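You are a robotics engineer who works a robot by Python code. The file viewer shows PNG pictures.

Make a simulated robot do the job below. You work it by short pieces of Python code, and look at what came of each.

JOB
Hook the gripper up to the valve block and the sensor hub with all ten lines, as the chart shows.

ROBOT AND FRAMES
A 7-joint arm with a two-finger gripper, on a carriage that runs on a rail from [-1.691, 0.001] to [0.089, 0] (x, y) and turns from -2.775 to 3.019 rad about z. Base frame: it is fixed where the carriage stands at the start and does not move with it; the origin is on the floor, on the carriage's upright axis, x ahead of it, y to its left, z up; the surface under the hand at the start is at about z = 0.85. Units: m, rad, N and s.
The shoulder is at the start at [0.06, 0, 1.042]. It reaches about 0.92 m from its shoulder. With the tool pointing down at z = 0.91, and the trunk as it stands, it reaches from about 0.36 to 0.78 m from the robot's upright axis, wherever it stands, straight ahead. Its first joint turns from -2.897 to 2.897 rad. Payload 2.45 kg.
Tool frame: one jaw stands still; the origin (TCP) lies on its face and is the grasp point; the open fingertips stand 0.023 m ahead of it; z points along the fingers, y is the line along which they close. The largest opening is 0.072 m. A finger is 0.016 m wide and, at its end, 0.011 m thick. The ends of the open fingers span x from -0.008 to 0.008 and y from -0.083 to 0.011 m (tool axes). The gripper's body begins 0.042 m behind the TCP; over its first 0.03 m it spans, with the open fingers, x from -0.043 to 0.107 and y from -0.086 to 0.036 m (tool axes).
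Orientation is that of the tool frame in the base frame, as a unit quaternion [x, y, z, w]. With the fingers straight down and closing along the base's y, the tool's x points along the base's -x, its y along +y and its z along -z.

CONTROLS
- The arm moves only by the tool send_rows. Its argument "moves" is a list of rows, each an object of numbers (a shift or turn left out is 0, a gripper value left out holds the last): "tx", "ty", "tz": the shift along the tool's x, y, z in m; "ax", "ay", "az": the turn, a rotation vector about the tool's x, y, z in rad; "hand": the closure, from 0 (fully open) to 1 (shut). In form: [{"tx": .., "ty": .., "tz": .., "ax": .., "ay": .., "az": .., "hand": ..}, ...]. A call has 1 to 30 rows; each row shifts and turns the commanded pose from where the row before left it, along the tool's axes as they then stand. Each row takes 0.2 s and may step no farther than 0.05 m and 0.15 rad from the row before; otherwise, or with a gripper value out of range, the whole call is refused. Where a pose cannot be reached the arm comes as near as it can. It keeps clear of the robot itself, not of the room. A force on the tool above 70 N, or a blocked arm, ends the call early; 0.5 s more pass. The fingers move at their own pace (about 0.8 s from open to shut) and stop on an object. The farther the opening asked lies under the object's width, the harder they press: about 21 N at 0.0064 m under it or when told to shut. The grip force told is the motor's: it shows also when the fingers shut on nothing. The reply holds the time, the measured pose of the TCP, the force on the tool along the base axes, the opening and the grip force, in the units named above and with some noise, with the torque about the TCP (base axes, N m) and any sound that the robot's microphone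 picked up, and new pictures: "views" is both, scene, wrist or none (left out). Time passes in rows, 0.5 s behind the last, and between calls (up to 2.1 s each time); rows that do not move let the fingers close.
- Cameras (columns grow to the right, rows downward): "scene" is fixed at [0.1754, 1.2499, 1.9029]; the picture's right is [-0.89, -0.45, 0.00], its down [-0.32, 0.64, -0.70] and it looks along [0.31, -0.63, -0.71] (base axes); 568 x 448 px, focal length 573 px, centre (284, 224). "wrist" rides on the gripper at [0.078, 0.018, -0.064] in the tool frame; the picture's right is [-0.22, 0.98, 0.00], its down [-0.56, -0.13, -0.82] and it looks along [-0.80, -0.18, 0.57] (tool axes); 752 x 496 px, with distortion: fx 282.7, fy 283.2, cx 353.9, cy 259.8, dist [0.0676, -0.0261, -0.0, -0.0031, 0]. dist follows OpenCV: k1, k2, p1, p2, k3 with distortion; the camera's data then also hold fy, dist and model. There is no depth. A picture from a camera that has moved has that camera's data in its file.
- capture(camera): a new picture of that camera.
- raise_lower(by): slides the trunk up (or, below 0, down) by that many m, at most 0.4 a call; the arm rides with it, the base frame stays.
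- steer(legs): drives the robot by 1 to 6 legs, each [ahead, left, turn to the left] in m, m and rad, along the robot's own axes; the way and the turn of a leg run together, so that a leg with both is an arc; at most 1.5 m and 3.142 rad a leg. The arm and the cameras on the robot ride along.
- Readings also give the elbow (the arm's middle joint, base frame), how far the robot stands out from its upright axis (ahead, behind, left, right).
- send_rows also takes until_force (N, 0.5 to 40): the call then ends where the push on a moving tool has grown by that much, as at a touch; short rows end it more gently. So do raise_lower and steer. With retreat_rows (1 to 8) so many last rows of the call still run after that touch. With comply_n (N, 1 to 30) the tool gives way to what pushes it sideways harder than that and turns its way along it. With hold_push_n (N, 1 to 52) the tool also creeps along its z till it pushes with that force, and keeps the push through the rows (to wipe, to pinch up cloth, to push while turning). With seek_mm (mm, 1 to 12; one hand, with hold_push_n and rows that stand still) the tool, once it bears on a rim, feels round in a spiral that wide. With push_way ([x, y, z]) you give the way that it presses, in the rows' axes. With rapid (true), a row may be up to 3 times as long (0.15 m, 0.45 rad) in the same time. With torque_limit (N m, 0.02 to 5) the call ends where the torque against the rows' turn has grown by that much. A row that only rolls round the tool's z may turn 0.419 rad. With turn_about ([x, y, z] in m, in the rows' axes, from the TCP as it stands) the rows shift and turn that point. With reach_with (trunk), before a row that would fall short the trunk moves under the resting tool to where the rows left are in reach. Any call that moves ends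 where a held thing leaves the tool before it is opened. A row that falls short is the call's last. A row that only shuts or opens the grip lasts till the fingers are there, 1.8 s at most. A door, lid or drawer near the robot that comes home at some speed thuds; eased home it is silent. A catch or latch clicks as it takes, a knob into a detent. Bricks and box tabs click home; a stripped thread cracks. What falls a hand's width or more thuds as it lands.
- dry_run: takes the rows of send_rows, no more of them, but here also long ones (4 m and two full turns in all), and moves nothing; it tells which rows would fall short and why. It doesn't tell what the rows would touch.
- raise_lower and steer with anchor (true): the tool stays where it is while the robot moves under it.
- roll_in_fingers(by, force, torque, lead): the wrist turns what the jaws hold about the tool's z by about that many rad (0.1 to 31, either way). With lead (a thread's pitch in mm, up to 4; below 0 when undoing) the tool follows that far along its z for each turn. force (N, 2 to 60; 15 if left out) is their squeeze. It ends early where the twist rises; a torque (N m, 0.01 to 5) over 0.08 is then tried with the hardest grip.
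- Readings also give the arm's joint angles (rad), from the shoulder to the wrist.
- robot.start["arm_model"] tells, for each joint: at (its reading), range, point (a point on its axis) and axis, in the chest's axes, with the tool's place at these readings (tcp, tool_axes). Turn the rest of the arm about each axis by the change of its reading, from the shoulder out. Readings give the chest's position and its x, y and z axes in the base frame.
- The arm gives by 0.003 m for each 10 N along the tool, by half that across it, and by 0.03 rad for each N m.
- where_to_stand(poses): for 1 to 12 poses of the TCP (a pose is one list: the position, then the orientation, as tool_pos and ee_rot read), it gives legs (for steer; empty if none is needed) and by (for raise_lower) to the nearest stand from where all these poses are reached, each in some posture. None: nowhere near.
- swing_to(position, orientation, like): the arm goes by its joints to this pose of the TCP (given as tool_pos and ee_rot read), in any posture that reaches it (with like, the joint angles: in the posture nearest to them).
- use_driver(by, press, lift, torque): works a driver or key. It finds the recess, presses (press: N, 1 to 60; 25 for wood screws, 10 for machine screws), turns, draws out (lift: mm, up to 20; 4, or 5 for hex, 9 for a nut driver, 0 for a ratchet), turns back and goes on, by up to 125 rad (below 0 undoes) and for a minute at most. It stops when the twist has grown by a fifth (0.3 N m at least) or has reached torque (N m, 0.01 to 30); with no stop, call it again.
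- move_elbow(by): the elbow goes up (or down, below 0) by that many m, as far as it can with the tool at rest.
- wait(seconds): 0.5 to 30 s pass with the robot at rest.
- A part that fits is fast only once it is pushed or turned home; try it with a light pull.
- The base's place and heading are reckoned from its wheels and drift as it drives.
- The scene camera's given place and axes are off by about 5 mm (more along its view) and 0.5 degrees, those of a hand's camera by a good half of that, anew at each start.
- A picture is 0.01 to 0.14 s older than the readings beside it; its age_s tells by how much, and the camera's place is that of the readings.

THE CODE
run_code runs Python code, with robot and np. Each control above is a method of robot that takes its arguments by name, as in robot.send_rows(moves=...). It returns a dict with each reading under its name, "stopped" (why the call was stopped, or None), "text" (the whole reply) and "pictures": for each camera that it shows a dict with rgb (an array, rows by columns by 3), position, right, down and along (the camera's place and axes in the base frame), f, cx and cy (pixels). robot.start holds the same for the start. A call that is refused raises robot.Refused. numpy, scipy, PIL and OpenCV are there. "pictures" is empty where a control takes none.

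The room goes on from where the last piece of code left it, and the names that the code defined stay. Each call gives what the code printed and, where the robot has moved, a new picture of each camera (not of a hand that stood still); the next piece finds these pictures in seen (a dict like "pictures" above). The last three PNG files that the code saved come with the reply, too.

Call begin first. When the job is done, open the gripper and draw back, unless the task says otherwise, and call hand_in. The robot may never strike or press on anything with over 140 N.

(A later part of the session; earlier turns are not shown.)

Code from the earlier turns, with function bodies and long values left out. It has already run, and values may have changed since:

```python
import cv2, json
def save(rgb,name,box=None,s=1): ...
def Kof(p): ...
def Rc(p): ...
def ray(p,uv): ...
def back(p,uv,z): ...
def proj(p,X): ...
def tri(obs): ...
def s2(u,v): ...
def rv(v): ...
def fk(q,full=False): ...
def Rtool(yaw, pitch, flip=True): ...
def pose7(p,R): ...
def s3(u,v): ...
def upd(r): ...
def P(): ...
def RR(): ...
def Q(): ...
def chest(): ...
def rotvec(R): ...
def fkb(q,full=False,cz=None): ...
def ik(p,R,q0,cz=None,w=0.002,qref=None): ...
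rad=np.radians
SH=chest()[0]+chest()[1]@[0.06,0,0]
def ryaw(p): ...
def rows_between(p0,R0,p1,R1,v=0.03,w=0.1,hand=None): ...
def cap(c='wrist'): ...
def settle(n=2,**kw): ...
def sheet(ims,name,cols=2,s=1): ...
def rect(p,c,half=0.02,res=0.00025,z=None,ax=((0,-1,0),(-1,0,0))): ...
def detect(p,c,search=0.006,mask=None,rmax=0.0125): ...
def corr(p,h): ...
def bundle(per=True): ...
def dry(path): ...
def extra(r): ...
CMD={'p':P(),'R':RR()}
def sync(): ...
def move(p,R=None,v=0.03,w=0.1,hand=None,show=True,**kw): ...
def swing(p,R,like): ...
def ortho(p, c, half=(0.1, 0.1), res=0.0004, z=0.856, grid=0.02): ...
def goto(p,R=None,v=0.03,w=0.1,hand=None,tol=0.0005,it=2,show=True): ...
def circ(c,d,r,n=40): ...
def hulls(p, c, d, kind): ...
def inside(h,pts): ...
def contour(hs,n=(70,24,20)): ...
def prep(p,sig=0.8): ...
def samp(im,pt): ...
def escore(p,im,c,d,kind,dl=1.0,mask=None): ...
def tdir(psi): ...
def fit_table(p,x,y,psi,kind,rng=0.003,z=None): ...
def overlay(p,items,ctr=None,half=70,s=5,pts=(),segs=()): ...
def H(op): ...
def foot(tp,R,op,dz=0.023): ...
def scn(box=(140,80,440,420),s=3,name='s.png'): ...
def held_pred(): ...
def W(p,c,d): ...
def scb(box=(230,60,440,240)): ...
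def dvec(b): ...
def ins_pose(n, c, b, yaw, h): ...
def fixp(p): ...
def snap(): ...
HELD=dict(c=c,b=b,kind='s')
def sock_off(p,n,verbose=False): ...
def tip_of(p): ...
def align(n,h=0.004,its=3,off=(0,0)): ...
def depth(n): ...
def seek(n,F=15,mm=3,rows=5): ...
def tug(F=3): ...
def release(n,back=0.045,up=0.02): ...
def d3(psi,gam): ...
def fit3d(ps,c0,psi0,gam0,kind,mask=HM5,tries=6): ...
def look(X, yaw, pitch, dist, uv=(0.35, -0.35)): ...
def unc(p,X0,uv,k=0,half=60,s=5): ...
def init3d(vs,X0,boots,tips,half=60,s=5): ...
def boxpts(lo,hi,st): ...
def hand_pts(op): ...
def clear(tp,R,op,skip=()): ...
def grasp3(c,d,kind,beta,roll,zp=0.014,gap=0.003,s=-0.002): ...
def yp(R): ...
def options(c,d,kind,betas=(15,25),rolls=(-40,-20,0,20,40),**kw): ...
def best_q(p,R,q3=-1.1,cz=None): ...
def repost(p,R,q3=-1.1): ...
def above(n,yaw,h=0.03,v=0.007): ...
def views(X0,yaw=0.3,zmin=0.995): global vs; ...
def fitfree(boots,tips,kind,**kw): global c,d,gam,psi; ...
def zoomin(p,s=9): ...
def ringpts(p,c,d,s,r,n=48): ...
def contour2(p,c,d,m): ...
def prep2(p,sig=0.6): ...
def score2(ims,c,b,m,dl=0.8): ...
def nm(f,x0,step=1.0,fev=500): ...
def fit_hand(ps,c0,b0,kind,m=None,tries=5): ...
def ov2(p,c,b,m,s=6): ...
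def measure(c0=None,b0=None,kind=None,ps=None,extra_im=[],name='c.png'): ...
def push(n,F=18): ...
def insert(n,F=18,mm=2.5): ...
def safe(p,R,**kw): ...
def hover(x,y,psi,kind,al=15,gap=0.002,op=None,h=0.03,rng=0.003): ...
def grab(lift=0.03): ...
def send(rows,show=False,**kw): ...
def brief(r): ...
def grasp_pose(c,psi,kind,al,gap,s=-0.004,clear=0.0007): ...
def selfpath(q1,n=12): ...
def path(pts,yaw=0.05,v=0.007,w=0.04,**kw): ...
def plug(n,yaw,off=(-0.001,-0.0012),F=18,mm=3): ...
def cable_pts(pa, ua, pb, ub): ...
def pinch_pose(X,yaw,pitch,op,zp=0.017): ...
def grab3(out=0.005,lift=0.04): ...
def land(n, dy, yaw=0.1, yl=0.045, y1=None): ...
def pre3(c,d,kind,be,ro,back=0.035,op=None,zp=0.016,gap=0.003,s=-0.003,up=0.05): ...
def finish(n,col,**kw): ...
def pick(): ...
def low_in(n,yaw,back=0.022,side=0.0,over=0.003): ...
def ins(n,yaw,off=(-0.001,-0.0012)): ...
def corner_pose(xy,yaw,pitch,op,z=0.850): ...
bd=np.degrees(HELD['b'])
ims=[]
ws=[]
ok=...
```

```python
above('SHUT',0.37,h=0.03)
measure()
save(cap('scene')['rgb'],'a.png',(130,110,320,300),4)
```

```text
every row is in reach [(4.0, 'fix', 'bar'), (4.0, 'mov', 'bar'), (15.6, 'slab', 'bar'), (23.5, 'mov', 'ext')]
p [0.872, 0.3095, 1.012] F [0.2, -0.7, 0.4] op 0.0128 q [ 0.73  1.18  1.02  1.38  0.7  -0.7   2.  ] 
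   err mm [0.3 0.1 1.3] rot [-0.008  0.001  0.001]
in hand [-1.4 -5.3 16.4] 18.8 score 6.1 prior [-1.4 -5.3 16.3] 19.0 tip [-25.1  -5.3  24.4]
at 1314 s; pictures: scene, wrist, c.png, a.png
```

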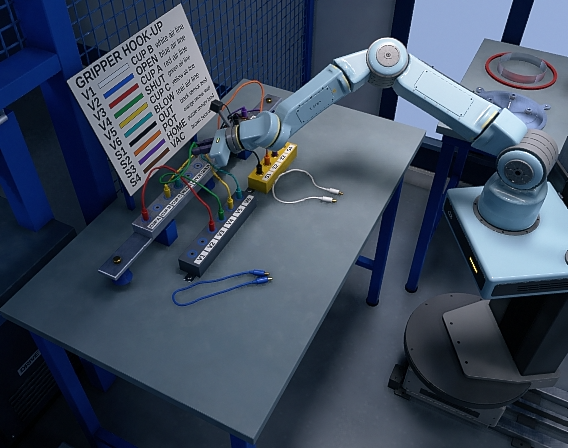

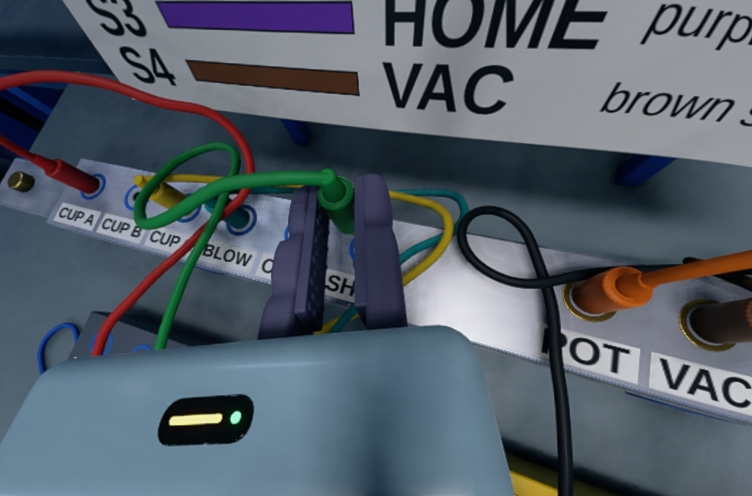

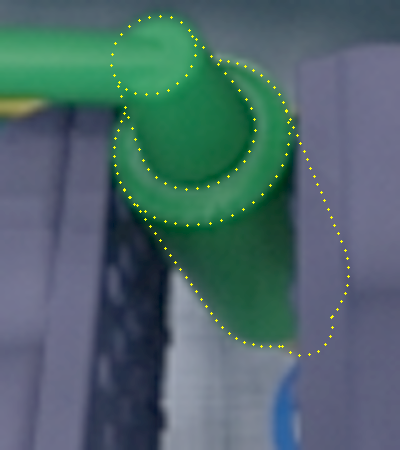

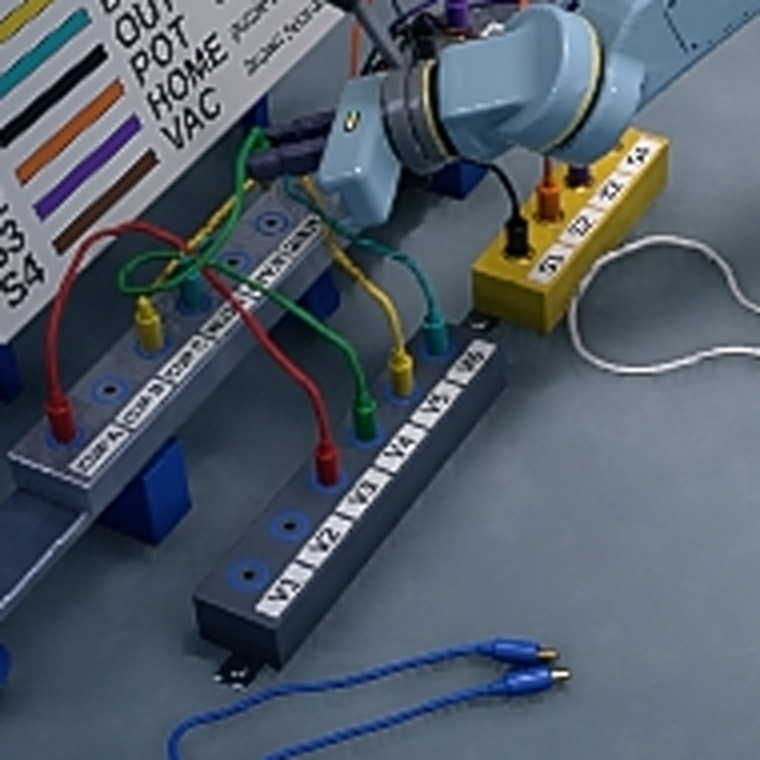

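```python
ok=plug('SHUT',0.37)
if ok: finish('SHUT','green',up=0.03)
```

```text
align SHUT e mm [-0.6 -1.2 -2.8] tilt [ 0.1 -0.1  0. ] rings 0 [0. 0. 0.]
align SHUT e mm [ 0.1 -0.1  1.4] tilt [-0.1  0.3  0. ] rings 0 [0. 0. 0.]
   >> stopped in row 5: force guard
   tip rel mm [-1.1 -0.9  1.6] F [0.6, -0.3, 0.5] op 0.0128
   >> stopped in row 8: force guard
   tip rel mm [-1.2 -1.3 -3.4] F [-2.1, -1.8, 3.1] op 0.0128
   >> heard: snap
   >> stopped in row 11: force guard
   tip rel mm [-0.5 -1.8 -9.3] F [-1.0, -1.9, 1.9] op 0.0128
SNAP depth 9.3
   tug: rose mm 0.3 F [0.5, -0.2, -4.7] NOT HELD
p [0.8324, 0.29, 1.0185] F [-0.2, -0.7, -0.1] op 0.0197 q [ 0.82  1.12  1.07  1.58  0.68 -0.81  2.1 ] 
   err mm [ 1.3 -0.7 -0.8] rot [-0.001 -0.012 -0.002]
at 1328 s; pictures: scene, wrist, a.png
```

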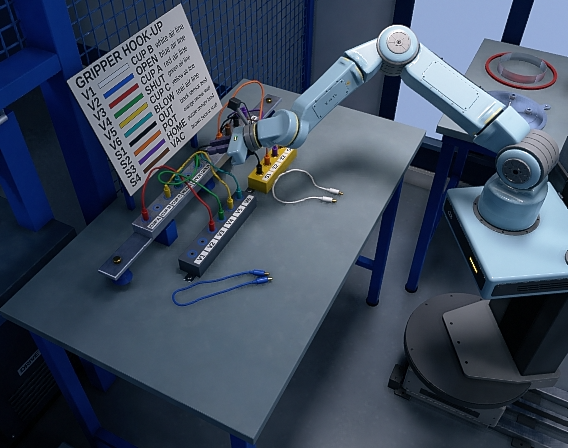

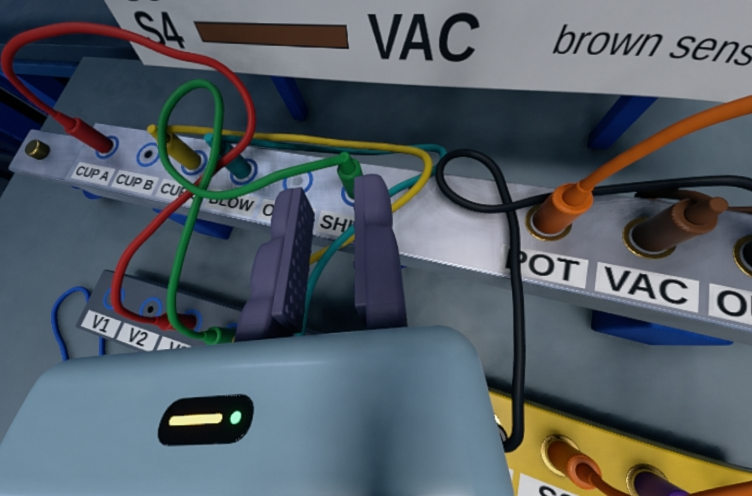

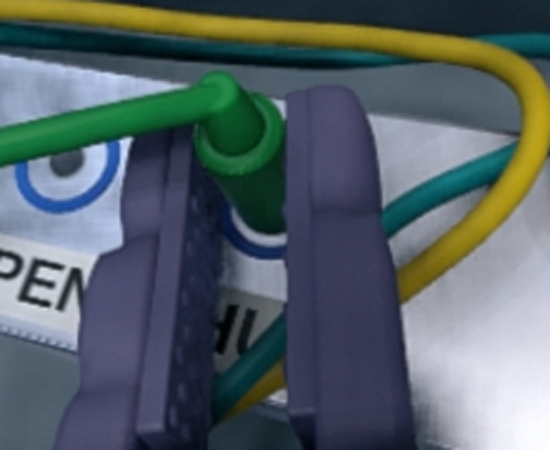

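```python
path([([0.76,0.29,1.06],bd+4,0.35),([0.66,0.40,1.06],35,0.4),([0.655,0.47,0.99],52,0.5)],v=0.012,until_force=4)
send([dict(hand=H(0.05))]);pb=snap()
save(ortho(pb,(0.64,0.53),(0.09,0.09),0.00025),'a.png')
```

```text
p [0.6556, 0.4697, 0.9925] F [0.0, 0.5, -0.6] op 0.0197 q [ 0.42  0.99  1.02  1.55  1.79 -0.96  1.55]
at 1343 s; pictures: scene, wrist, a.png
```

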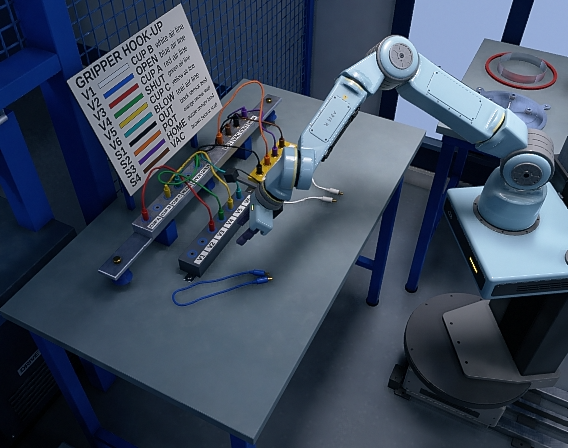

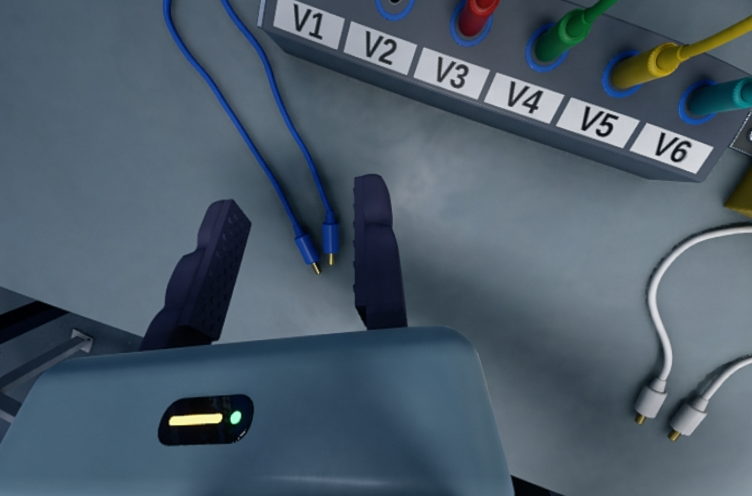

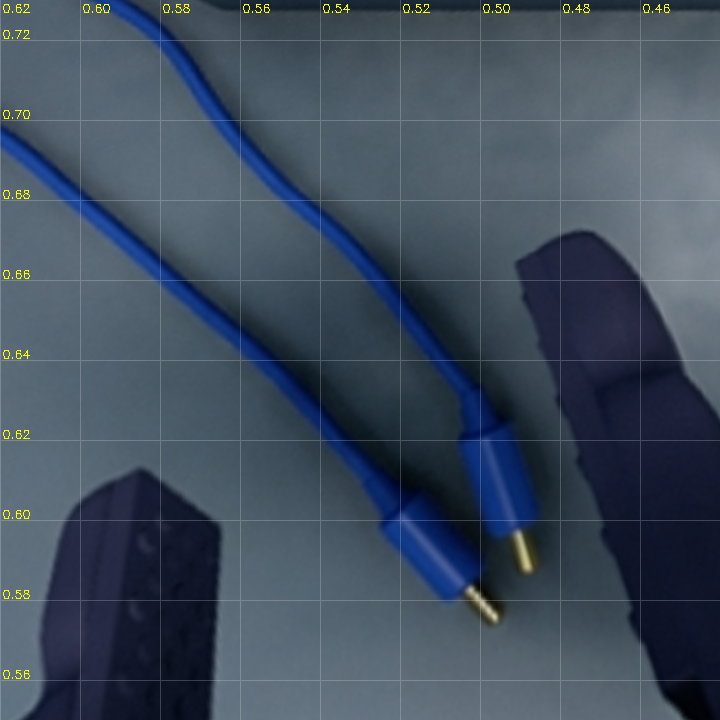

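```python
op=0.017;XY=(0.645,0.5125)
tp,R=corner_pose(XY,0.68,68,op)
print(dry([(tp+[0,0,0.04],R),(tp,R)]),clear(tp+[0,0,0.001],R,op)[:5])
move(tp+[0,0,0.05],R,hand=H(op),v=0.012,show=False);goto(tp+[0,0,0.02],R,v=0.008,it=1)
p=snap()
save(overlay(p,[],ctr=proj(p,np.array([*XY,0.853])),segs=foot(tp,R,op),half=90,s=4,pts=[np.array([*XY,0.853])]),'a.png')
```

```text
every row is in reach [(0.4, 'fix', 'table'), (0.4, 'mov', 'table'), (56.0, 'slab', 'table'), (58.0, 'fix', 'valve'), (60.8, 'cam', 'valve')]
p [0.6508, 0.5055, 0.8942] F [0.2, 1.3, -0.1] op 0.0166 q [ 0.32  1.24  1.06  1.29  2.06 -1.09  1.13] 
   err mm [ 1.4  0.4 -0.1] rot [ 0.001 -0.011 -0.003]
at 1347 s; pictures: scene, wrist, a.png
```

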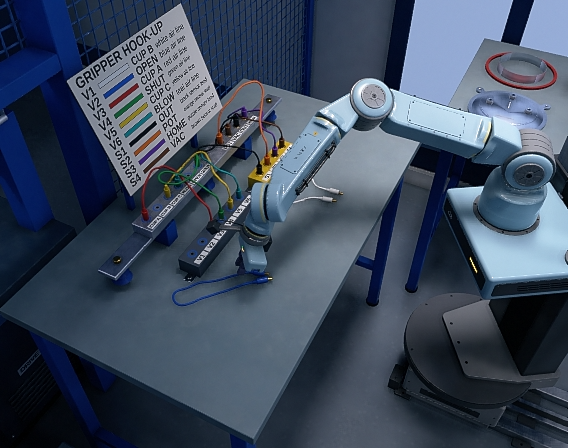

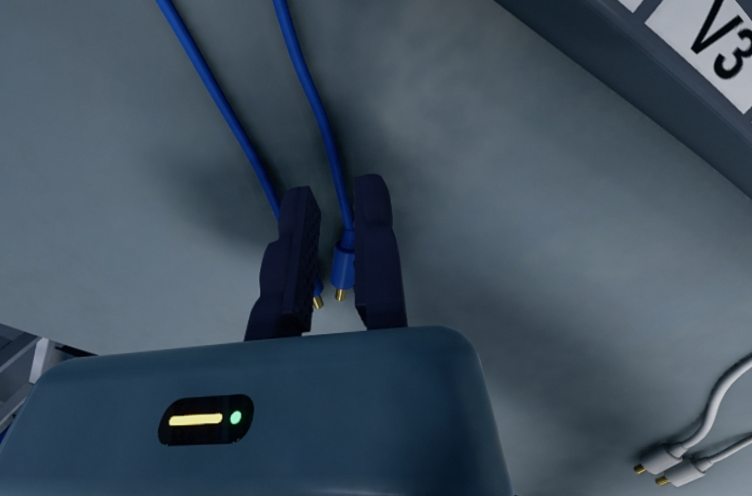

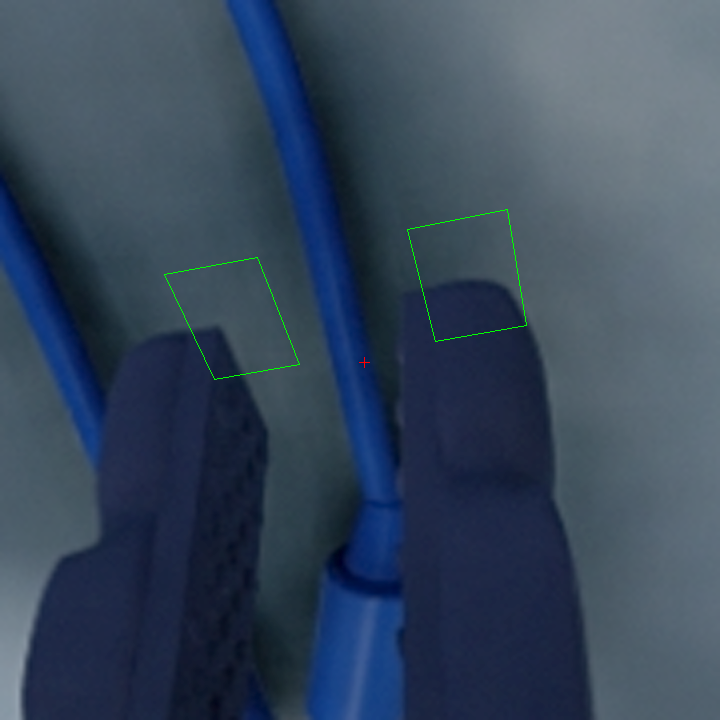

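```python
r=move(tp+[0,0,-0.004],R,v=0.003,until_force=2.5,show=False);print('dz',(P()-tp).round(4))
r=send([dict(hand=1.0)]);brief(r)
ims=[]
if 0.002<r['opening']<0.006:
    move(CMD['p']+[0,0,0.006],v=0.003,show=False)
    for xy,yw in [((0.60,0.43),0.68),((0.57,0.33),0.55)]:
        t1,R1=corner_pose(xy,yw,68,0.004,z=0.857);safe(t1,R1,v=0.006,w=0.03,until_force=4);ims.append(scb((170,180,370,330)))
    sheet([cv2.resize(i,None,fx=2.8,fy=2.8,interpolation=cv2.INTER_CUBIC) for i in ims],'a.png',cols=2)
```

```text
>> stopped in row 9: force guard
dz [0.0001 0.0007 0.0007]
p [0.6495, 0.5058, 0.875] F [0.5, 0.4, -0.6] op 0.0041 q [ 0.32  1.26  1.04  1.3   2.04 -1.06  1.14] 
p [0.5986, 0.4266, 0.8804] F [-0.8, -0.4, -0.4] op 0.0041 q [ 0.48  1.1   1.    1.72  1.86 -0.91  1.37] 
   err mm [-1.7 -1.1 -0.9] rot [0.003 0.004 0.003]
p [0.5668, 0.3271, 0.8787] F [0.6, -0.8, -0.6] op 0.0041 q [ 0.66  0.97  0.97  2.04  1.65 -0.82  1.68] 
   err mm [-3.2 -0.6 -2.6] rot [0.002 0.01  0.008]
at 1359 s; pictures: scene, wrist, a.png
```

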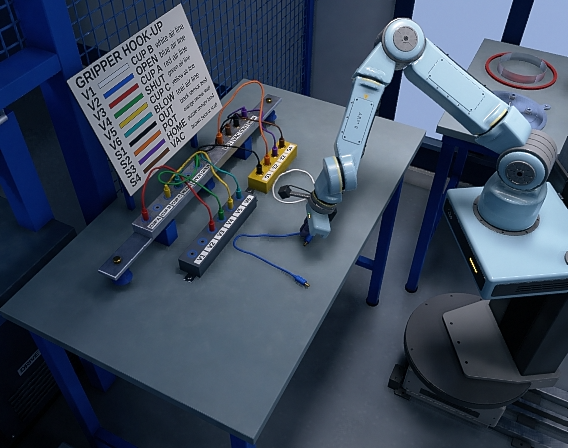

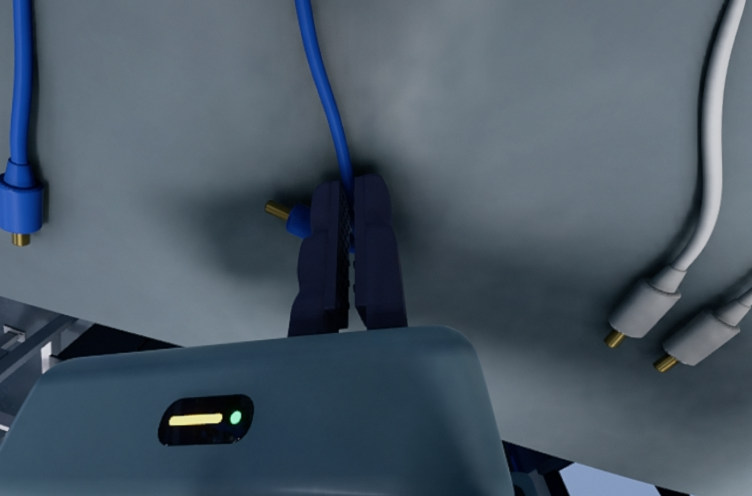

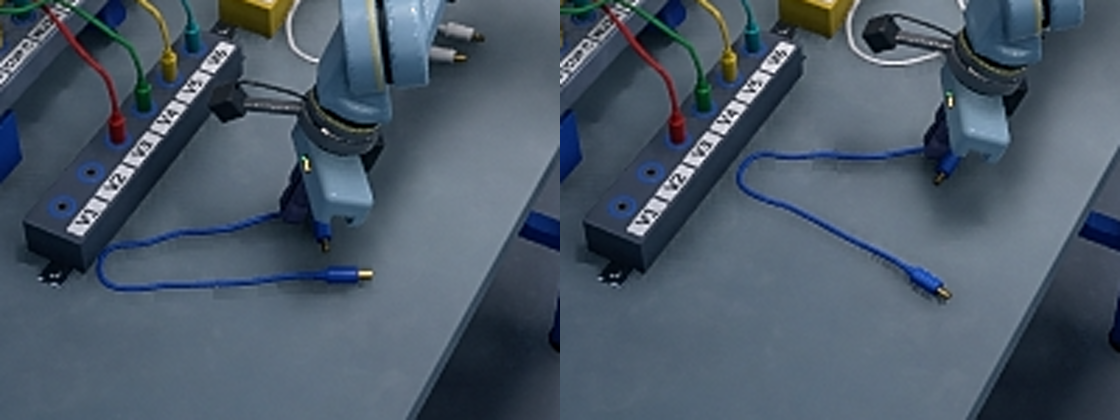

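```python
t1,R1=corner_pose((0.56,0.32),0.35,68,0.004,z=0.856);safe(t1,R1,v=0.004,w=0.03,until_force=4)
move(CMD['p']+[0,0,-0.003],v=0.002,until_force=2.5,show=False)
send([dict(hand=H(0.014))]);move(CMD['p']+CMD['R'][:,1]*0.003,show=False)
move(CMD['p']+[0,0,0.04],v=0.006,show=False)
safe([0.61,0.14,0.98],Rtool(0.1,rad(56)),hand=H(0.05),v=0.015);pb=snap()
save(ortho(pb,(0.62,0.22),(0.13,0.16),0.0004),'a.png')
fL=fit_table(pb,0.568,0.19,0.15,'a',rng=0.006);fR=fit_table(pb,0.568,0.145,0.15,'a',rng=0.006);print(fL,fR)
```

```text
p [0.5574, 0.3173, 0.8776] F [-0.3, -1.1, -0.5] op 0.0041 q [ 0.62  0.94  0.93  2.08  1.65 -0.87  1.95] 
   err mm [-2.2 -0.4 -2.7] rot [0.008 0.004 0.006]
p [0.608, 0.138, 0.9766] F [1.1, 0.6, 0.3] op 0.05 q [ 1.12  0.66  1.03  2.25  1.48 -0.74  1.99] 
   err mm [-2.  -2.  -3.4] rot [ 0.006 -0.002  0.004]
(array([0.5707, 0.1889, 0.8565]), np.float64(0.24858857344727492), np.float64(6.964056968688965)) (array([0.571 , 0.1525, 0.8565]), np.float64(-0.010647793140681011), np.float64(2.1782612800598145))
at 1368 s; pictures: scene, wrist, a.png
```

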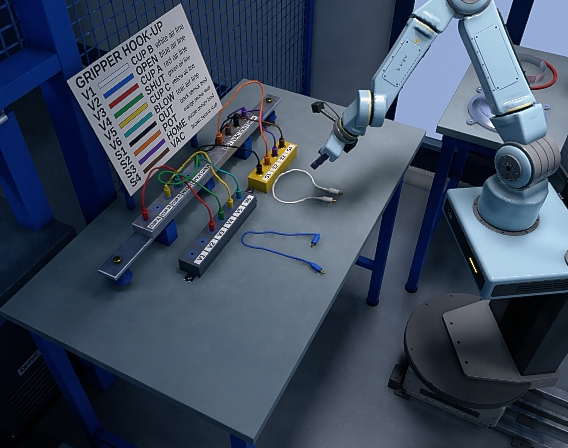

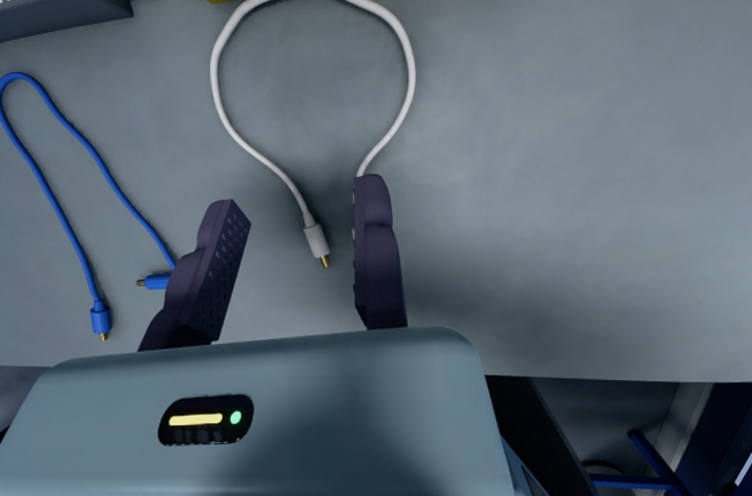

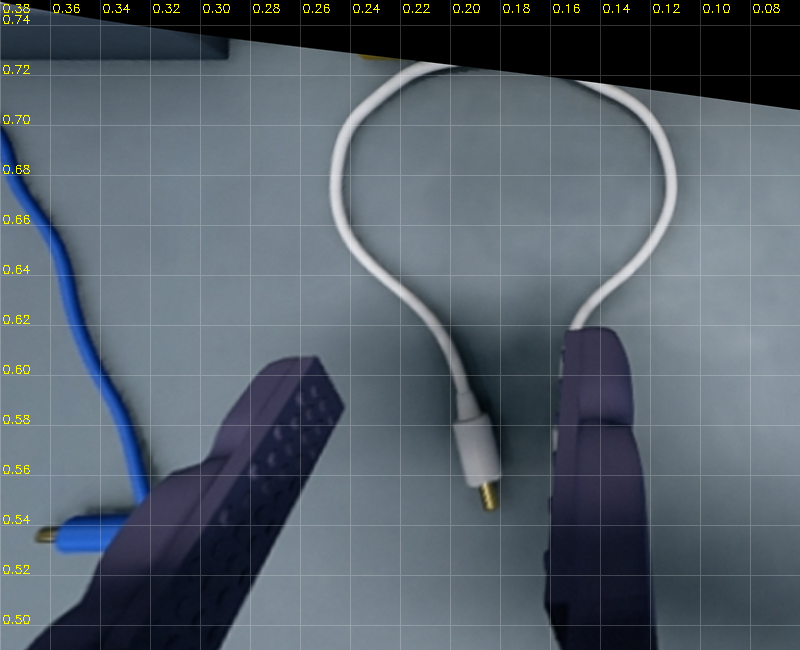

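```python
hover(fL[0][0],fL[0][1],fL[1],'a',al=16)
```

```text
fit [0.5686 0.1894 0.8565] 12.8 score 4.96 shift [-2.1  0.5] q [ 0.923  0.993  0.991  1.794  2.735 -1.367  1.126]
at 1372 s; pictures: scene, wrist, a.png
```

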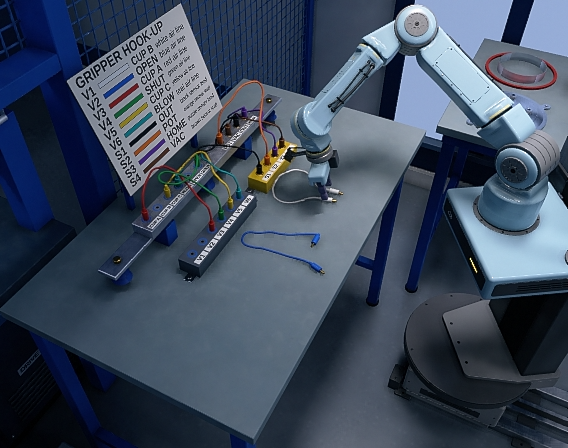

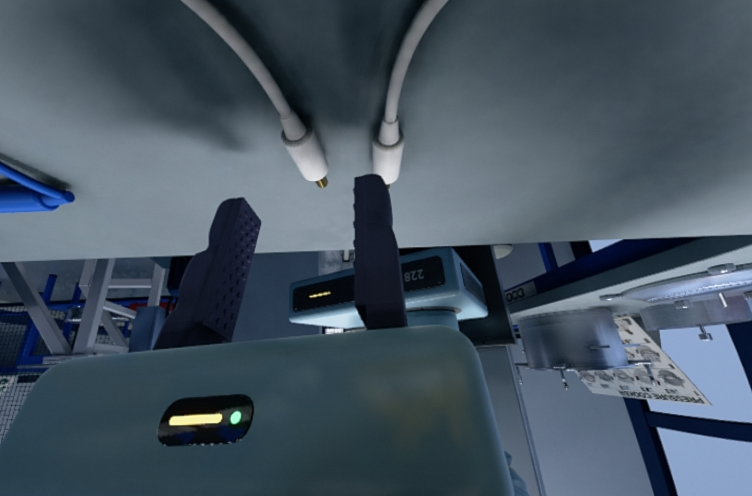

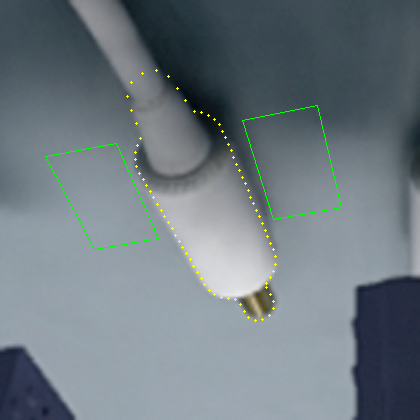

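```python
if pick():
    ok=path([([0.57,0.19,1.0],90),([0.56,0.21,1.13],74),([0.55,0.25,1.265],60)],yaw=0.15,v=0.012,w=0.06)
    i1=scb((200,40,400,300))
    if ok: ok=path([([0.55,0.50,1.265],58)],yaw=0.15,v=0.012,w=0.06)
    robot.wait(seconds=2);p0=snap();s0=cap('scene')
    sheet([cv2.resize(i,None,fx=2.8,fy=2.8,interpolation=cv2.INTER_CUBIC) for i in (i1,s0['rgb'][80:340,150:350])],'a.png',cols=2)
```

```text
>> stopped in row 8: force guard
touch dz mm -0.7 xy err [0.6 1. ]
opening 0.0126 20.8
in hand [-0.6 -4.9 14.9] 17.2 score 4.1 prior [-2.8 -5.2 18.5] 16.1 tip [-24.5  -4.9  22.3]
p [0.5494, 0.2466, 1.2637] F [-0.3, -0.3, -1.1] op 0.0126 q [ 1.32  0.36  1.66  1.74  2.72 -1.3   1.32] 
p [0.5478, 0.4973, 1.2641] F [0.0, 0.7, -0.3] op 0.0126 q [ 0.15  0.66  1.07  1.1   2.59 -1.74  1.74]
at 1393 s; pictures: scene, wrist, c.png, a.png
```

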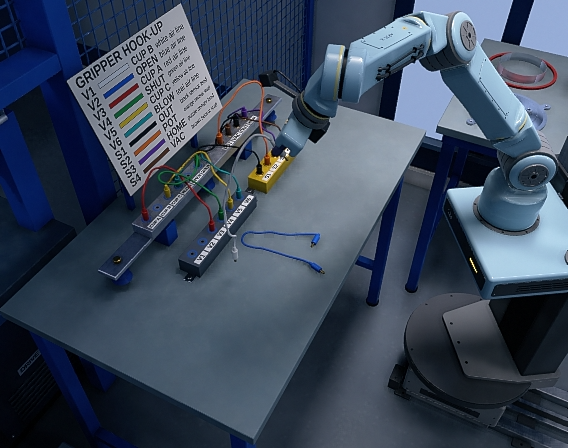

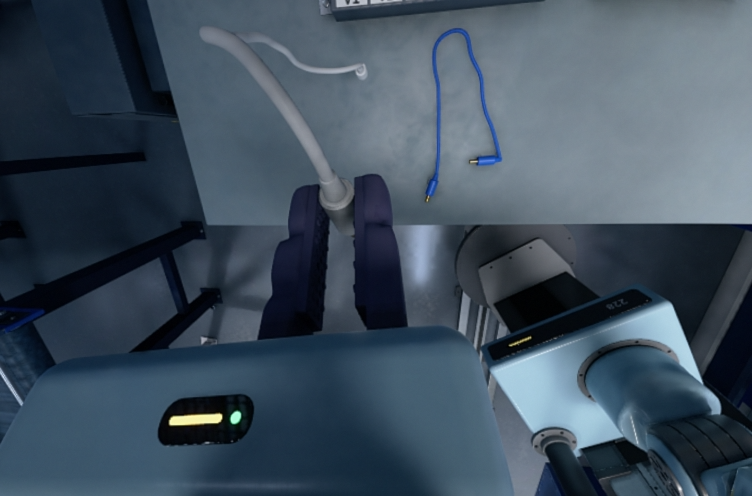

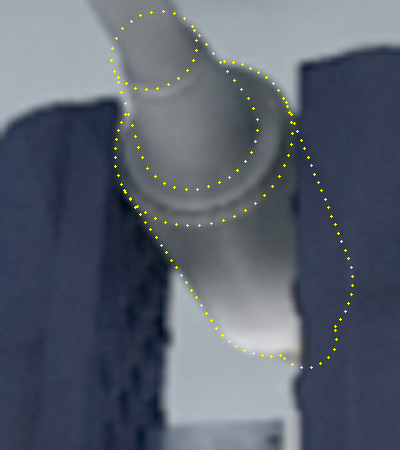

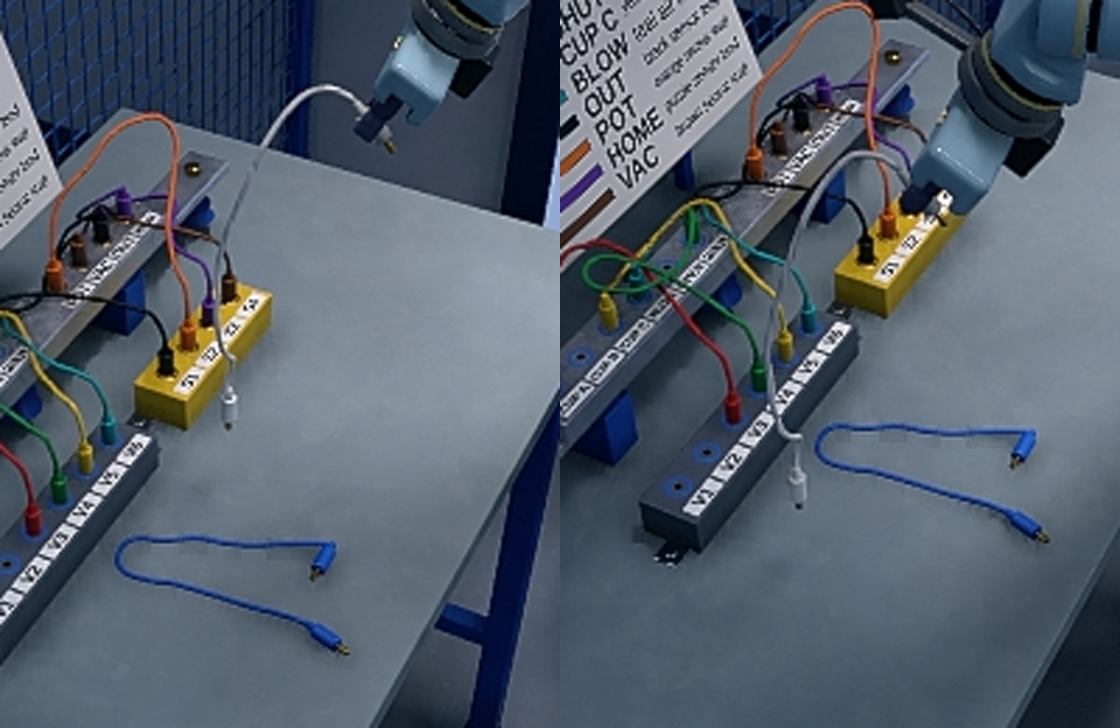

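```python
X,e=tri([(p0,np.array([361,72.])),(s0,np.array([150+(798-560)/2.8,80+488/2.8]))]);print(X,e,X-P())
sc_=np.array([(905,175),(880,157),(850,155),(820,185),(795,235),(778,290),(770,340),(770,390),(780,425),(797,440),(798,470)],float);sc_[:,0]-=560;sc_=sc_/2.8+[150,80]-0.5
print(cable_pts(p0,[(315,150),(275,90),(235,45),(207,35),(255,38),(280,48),(300,66),(330,70),(352,68)],s0,sc_).round(3)-P().round(3))
```

```text
[0.658  0.5289 0.9245] [array([-1.2, -3.4]), array([1.7, 0.3])] [ 0.1102  0.0316 -0.3396]
[[ 0.028  0.013 -0.001]
 [ 0.072  0.096 -0.198]
 [ 0.053  0.027  0.012]
 [ 0.083  0.088 -0.087]
 [ 0.094  0.083 -0.138]
 [ 0.098  0.08  -0.18 ]
 [ 0.049  0.013  0.003]
 [ 0.049  0.006 -0.002]
 [ 0.05   0.    -0.007]]
at 1393 s; pictures: none, as the robot has not moved
```

```python
measure(ps=[p0])
ok=path([([0.55,0.475,1.255],58,-0.1)])
ok=ok and land('V1',0.005,yaw=-0.1,yl=-0.06)
measure(ps=[p0])
save(cap('scene')['rgb'],'a.png',(110,130,300,320),4)
```

```text
in hand [-2.7 -5.4 16.9] 17.5 score 4.06 prior [-0.6 -4.9 14.9] 17.2 tip [-26.5  -5.4  24.4]
p [0.5479, 0.4709, 1.2549] F [-0.4, -0.5, -0.2] op 0.0126 q [ 0.12  0.61  0.94  1.14  2.68 -1.82  1.97] 
p [0.7449, 0.5016, 1.0364] F [0.1, 0.1, 0.1] op 0.0126 q [ 0.02  1.06  0.59  1.16  1.53 -1.39  2.39] 
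in hand [-1.6 -5.  16. ] 17.4 score 4.53 prior [-2.7 -5.4 16.9] 17.5 tip [-25.4  -5.   23.4]
at 1409 s; pictures: scene, wrist, c.png, a.png
```

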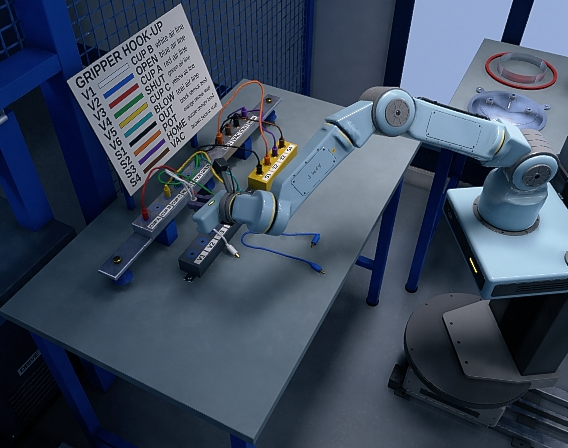

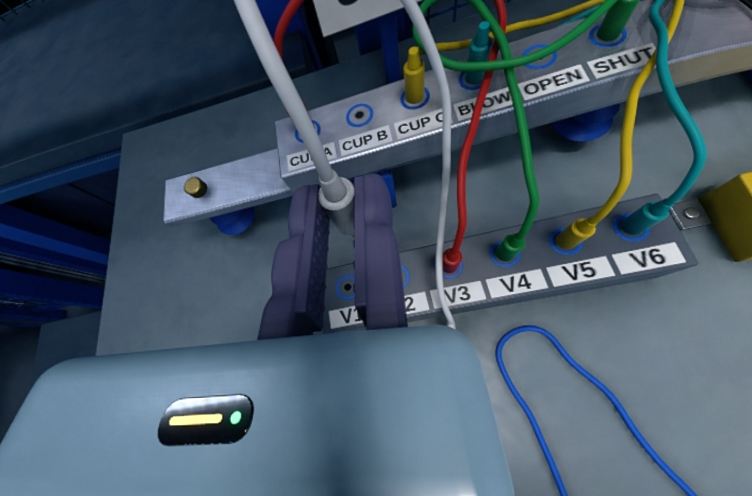

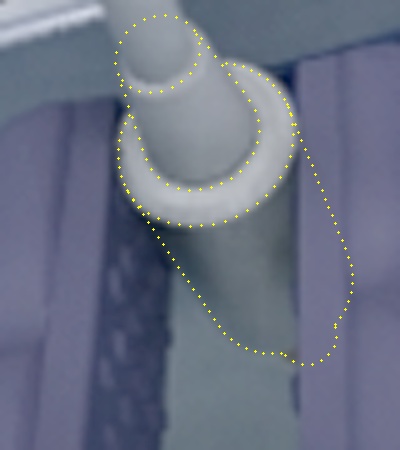

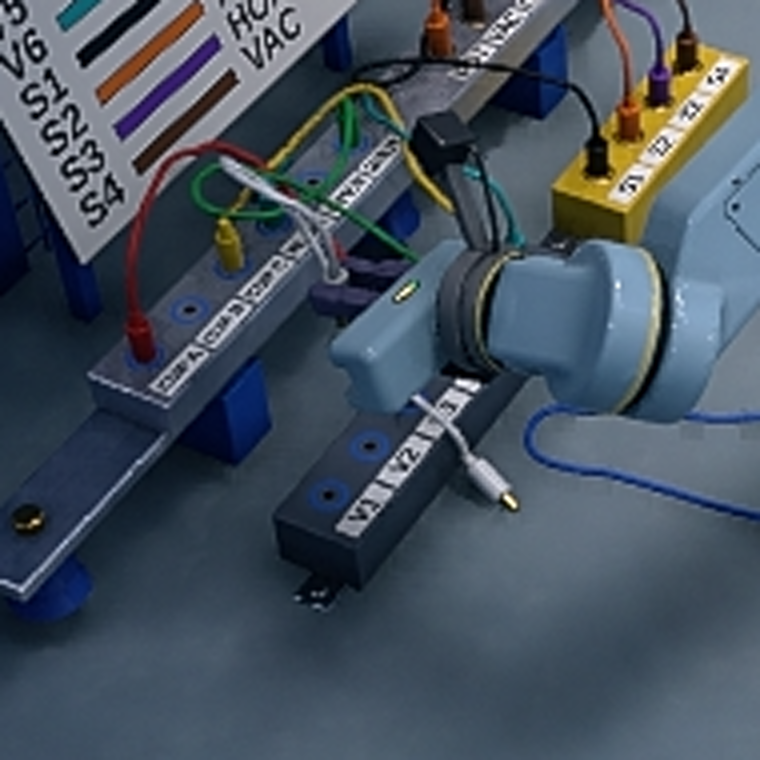

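```python
above('V1',0.0)
measure(c0=np.array([-0.002,-0.0053,0.017]),b0=rad(17))
save(cap('scene')['rgb'],'a.png',(110,130,300,320),4)
```

```text
every row is in reach [(4.4, 'fix', 'valve'), (4.4, 'mov', 'valve'), (26.9, 'slab', 'valve'), (35.5, 'box', 'table')]
p [0.7508, 0.5338, 0.9532] F [0.1, 0.8, -1.2] op 0.0126 q [-0.02  1.22  0.57  1.07  1.37 -1.3   2.42] 
   err mm [ 1.9 -0.9  2.6] rot [-0.003  0.     0.01 ]
in hand [-1.3 -4.9 15.4] 16.1 score 5.18 prior [-2.  -5.3 17. ] 17.0 tip [-25.3  -4.9  22.4]
at 1413 s; pictures: scene, wrist, c.png, a.png
```

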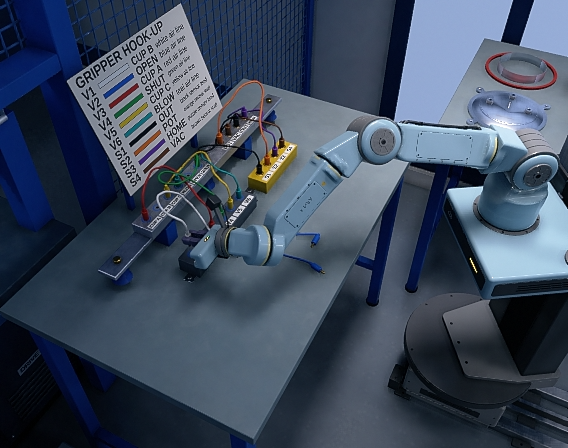

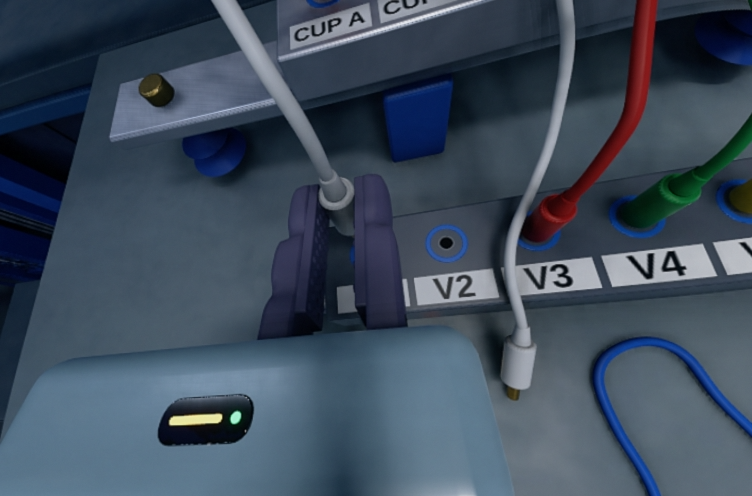

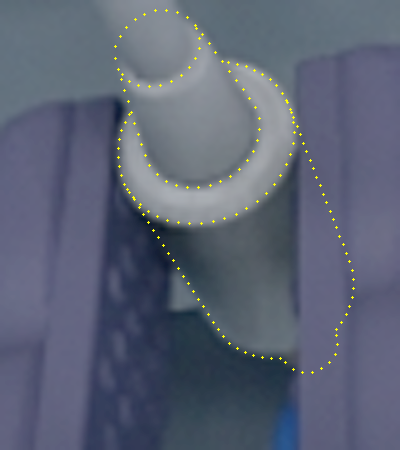

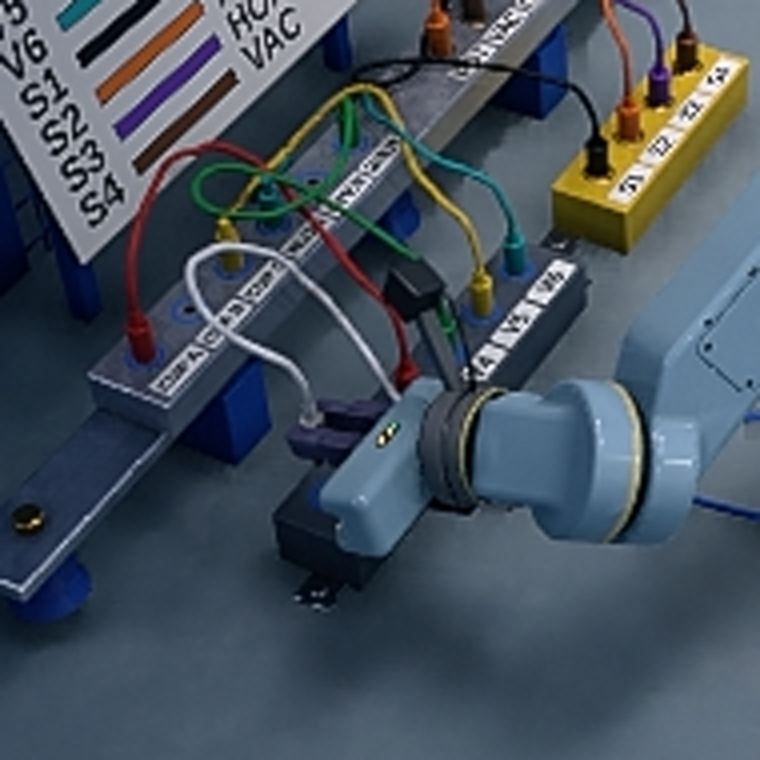

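```python
HELD.update(c=np.array([-0.0026,-0.0053,0.0168]),b=rad(16.7))
ok=plug('V1',0.0)
if ok: finish('V1','white',up=0.035)
```

```text
align V1 e mm [-1.1 -1.1 -3.9] tilt [-0.6  0.2  0. ] rings 1 [ 0.6 -0.3  0. ]
align V1 e mm [-0.5 -0.1  1.3] tilt [ 0.1 -0.1  0. ] rings 1 [-0.3 -0.8  0. ]
   >> stopped in row 8: force guard
   tip rel mm [-0.5 -0.9 -1. ] F [0.7, 2.0, 1.6] op 0.0126
   >> stopped in row 8: force guard
   tip rel mm [-1.2  0.7 -4.1] F [0.7, -0.7, 0.7] op 0.0126
   >> heard: snap
   >> stopped in row 11: force guard
   tip rel mm [-2.2 -0.4 -9.2] F [-2.4, -2.1, 3.0] op 0.0126
SNAP depth 9.2
   tug: rose mm 0.4 F [-2.9, -1.6, -4.4] NOT HELD
p [0.7056, 0.5306, 0.9623] F [-0.1, -0.2, -0.7] op 0.0198 q [-0.04  1.13  0.54  1.27  1.41 -1.39  2.58] 
   err mm [ 1.9 -0.7 -0.6] rot [-0.    -0.008  0.007]
at 1428 s; pictures: scene, wrist, a.png
```

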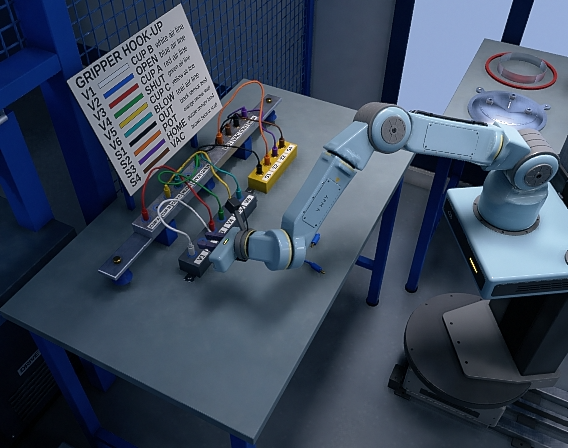

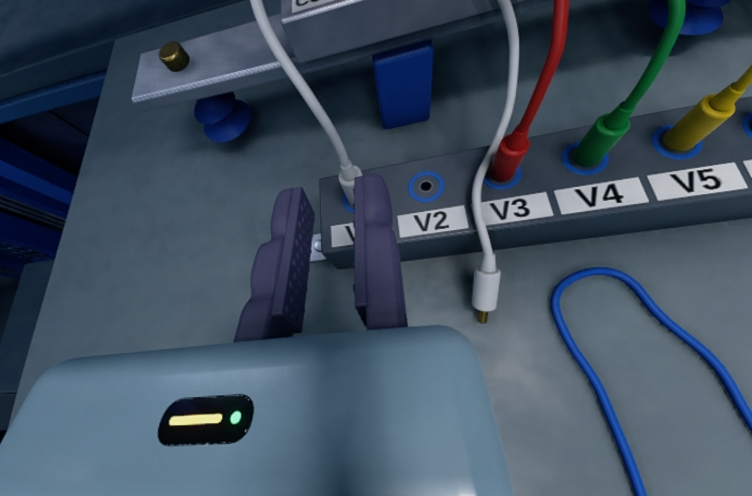

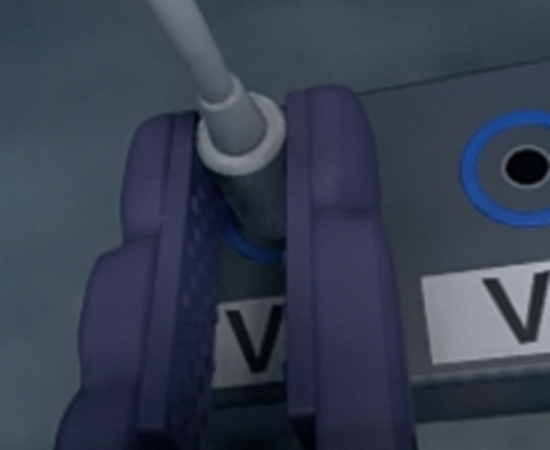

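```python
move(CMD['p']+[-0.03,0,0.05],show=False); views([0.688,0.475,0.866],yaw=0.35,zmin=1.0)
```

```text
[ 0.513  0.796  0.901  1.831  1.6   -0.85   1.911]
at 1435 s; pictures: scene, wrist, a.png
```

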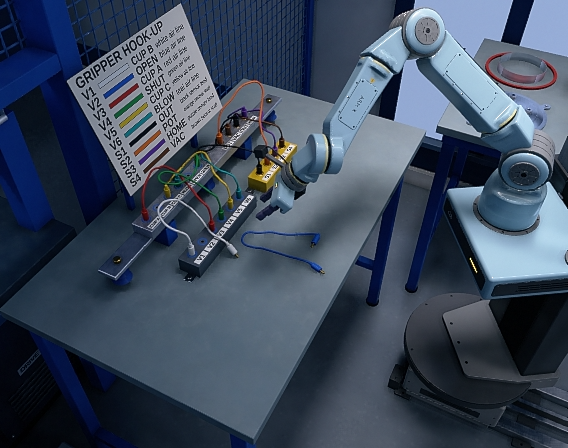

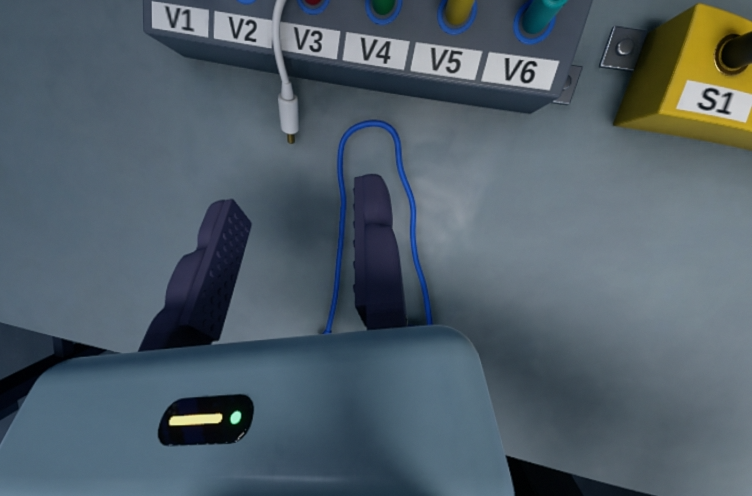

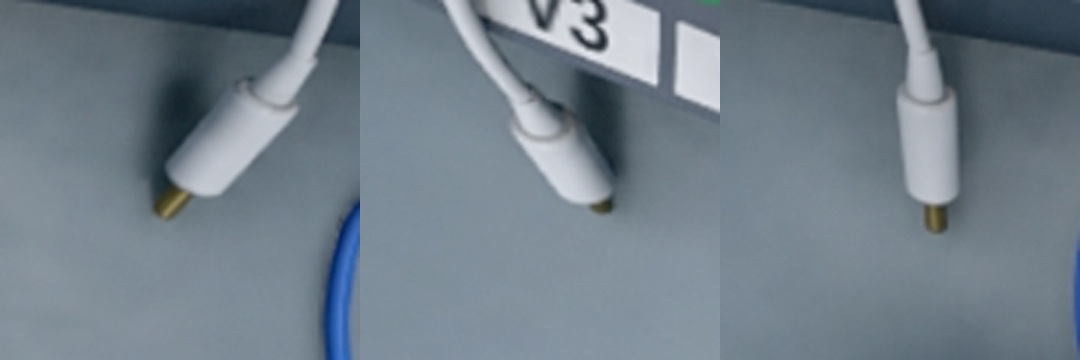

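```python
fitfree([(305,58),(527,97),(922,52)],[(163,211),(602,208),(936,227)],'a',betas=(17,20),rolls=(0,),zp=0.017)
for be in (17,20):
    for yw in (0.3,0.45,0.55,0.7,0.85):
        tp,R=ins_pose('CUPB',np.array([-0.002,-0.0053,0.017]),rad(be),yw,-0.011)
        print(be,yw,round(np.linalg.norm(tp-0.1816*R[:,2]-SH),3),clear(tp,R,0.02)[:5])
```

```text
init [0.715  0.4657 0.8823] [0.6808 0.471  0.8504] len 0.0471 [array([-0.9,  2.3]), array([-1. , -0.8]), array([ 0.7, -1.6])] [array([0.1, 1.9]), array([-0.4, -1.2]), array([ 0. , -0.7])]
  fit3d [0.6987 0.4688 0.867 ] [-7.8 42.5] 6.37
  fit3d [0.6987 0.4688 0.8669] [-8.1 42.5] 6.37
  fit3d [0.6987 0.4688 0.867 ] [-8.4 42.8] 6.37
17 0 yaw/pitch/roll [-8. 65.  0.] wrist 0.648 ik 0.0 [ 0.2  1.2  0.8  1.2  2.1 -1.3  2. ] [(9.0, 'fix', 'table'), (9.0, 'mov', 'table'), (14.0, 'mov', 'valve')]
20 0 yaw/pitch/roll [-8. 68.  0.] wrist 0.654 ik 0.0 [ 0.2  1.2  0.9  1.2  2.2 -1.3  1.9] [(9.2, 'fix', 'table'), (9.2, 'mov', 'table'), (14.1, 'mov', 'valve')]
17 0.3 0.696 [(6.2, 'fix', 'bar'), (6.2, 'mov', 'bar'), (9.7, 'mov', 'CUPA'), (12.0, 'fix', 'CUPC'), (19.0, 'slab', 'bar')]
17 0.45 0.691 [(6.2, 'fix', 'bar'), (6.2, 'mov', 'bar'), (9.0, 'fix', 'CUPC'), (9.8, 'mov', 'CUPA'), (13.2, 'slab', 'bar')]
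17 0.55 0.69 [(6.2, 'fix', 'bar'), (6.2, 'mov', 'bar'), (6.6, 'fix', 'CUPC'), (10.3, 'mov', 'CUPA'), (12.0, 'slab', 'bar')]
17 0.7 0.693 [(2.5, 'fix', 'CUPC'), (6.2, 'fix', 'bar'), (6.2, 'mov', 'bar'), (9.9, 'box', 'bar'), (11.6, 'mov', 'CUPA')]
17 0.85 0.702 [(-2.5, 'box', 'bar'), (-1.0, 'fix', 'CUPC'), (6.2, 'fix', 'bar'), (6.2, 'mov', 'bar'), (7.1, 'slab', 'BLOW')]
20 0.3 0.699 [(5.9, 'fix', 'bar'), (5.9, 'mov', 'bar'), (9.6, 'mov', 'CUPA'), (12.0, 'fix', 'CUPC'), (21.3, 'slab', 'bar')]
20 0.45 0.694 [(5.9, 'fix', 'bar'), (5.9, 'mov', 'bar'), (9.0, 'fix', 'CUPC'), (9.7, 'mov', 'CUPA'), (16.2, 'slab', 'bar')]
20 0.55 0.693 [(5.9, 'fix', 'bar'), (5.9, 'mov', 'bar'), (6.6, 'fix', 'CUPC'), (10.1, 'mov', 'CUPA'), (15.2, 'slab', 'bar')]
20 0.7 0.697 [(2.5, 'fix', 'CUPC'), (5.9, 'fix', 'bar'), (5.9, 'mov', 'bar'), (11.0, 'box', 'bar'), (11.3, 'mov', 'CUPA')]
20 0.85 0.705 [(-1.4, 'fix', 'CUPC'), (1.6, 'box', 'bar'), (5.9, 'fix', 'bar'), (5.9, 'mov', 'bar'), (7.0, 'slab', 'BLOW')]
at 1435 s; pictures: b.png
```

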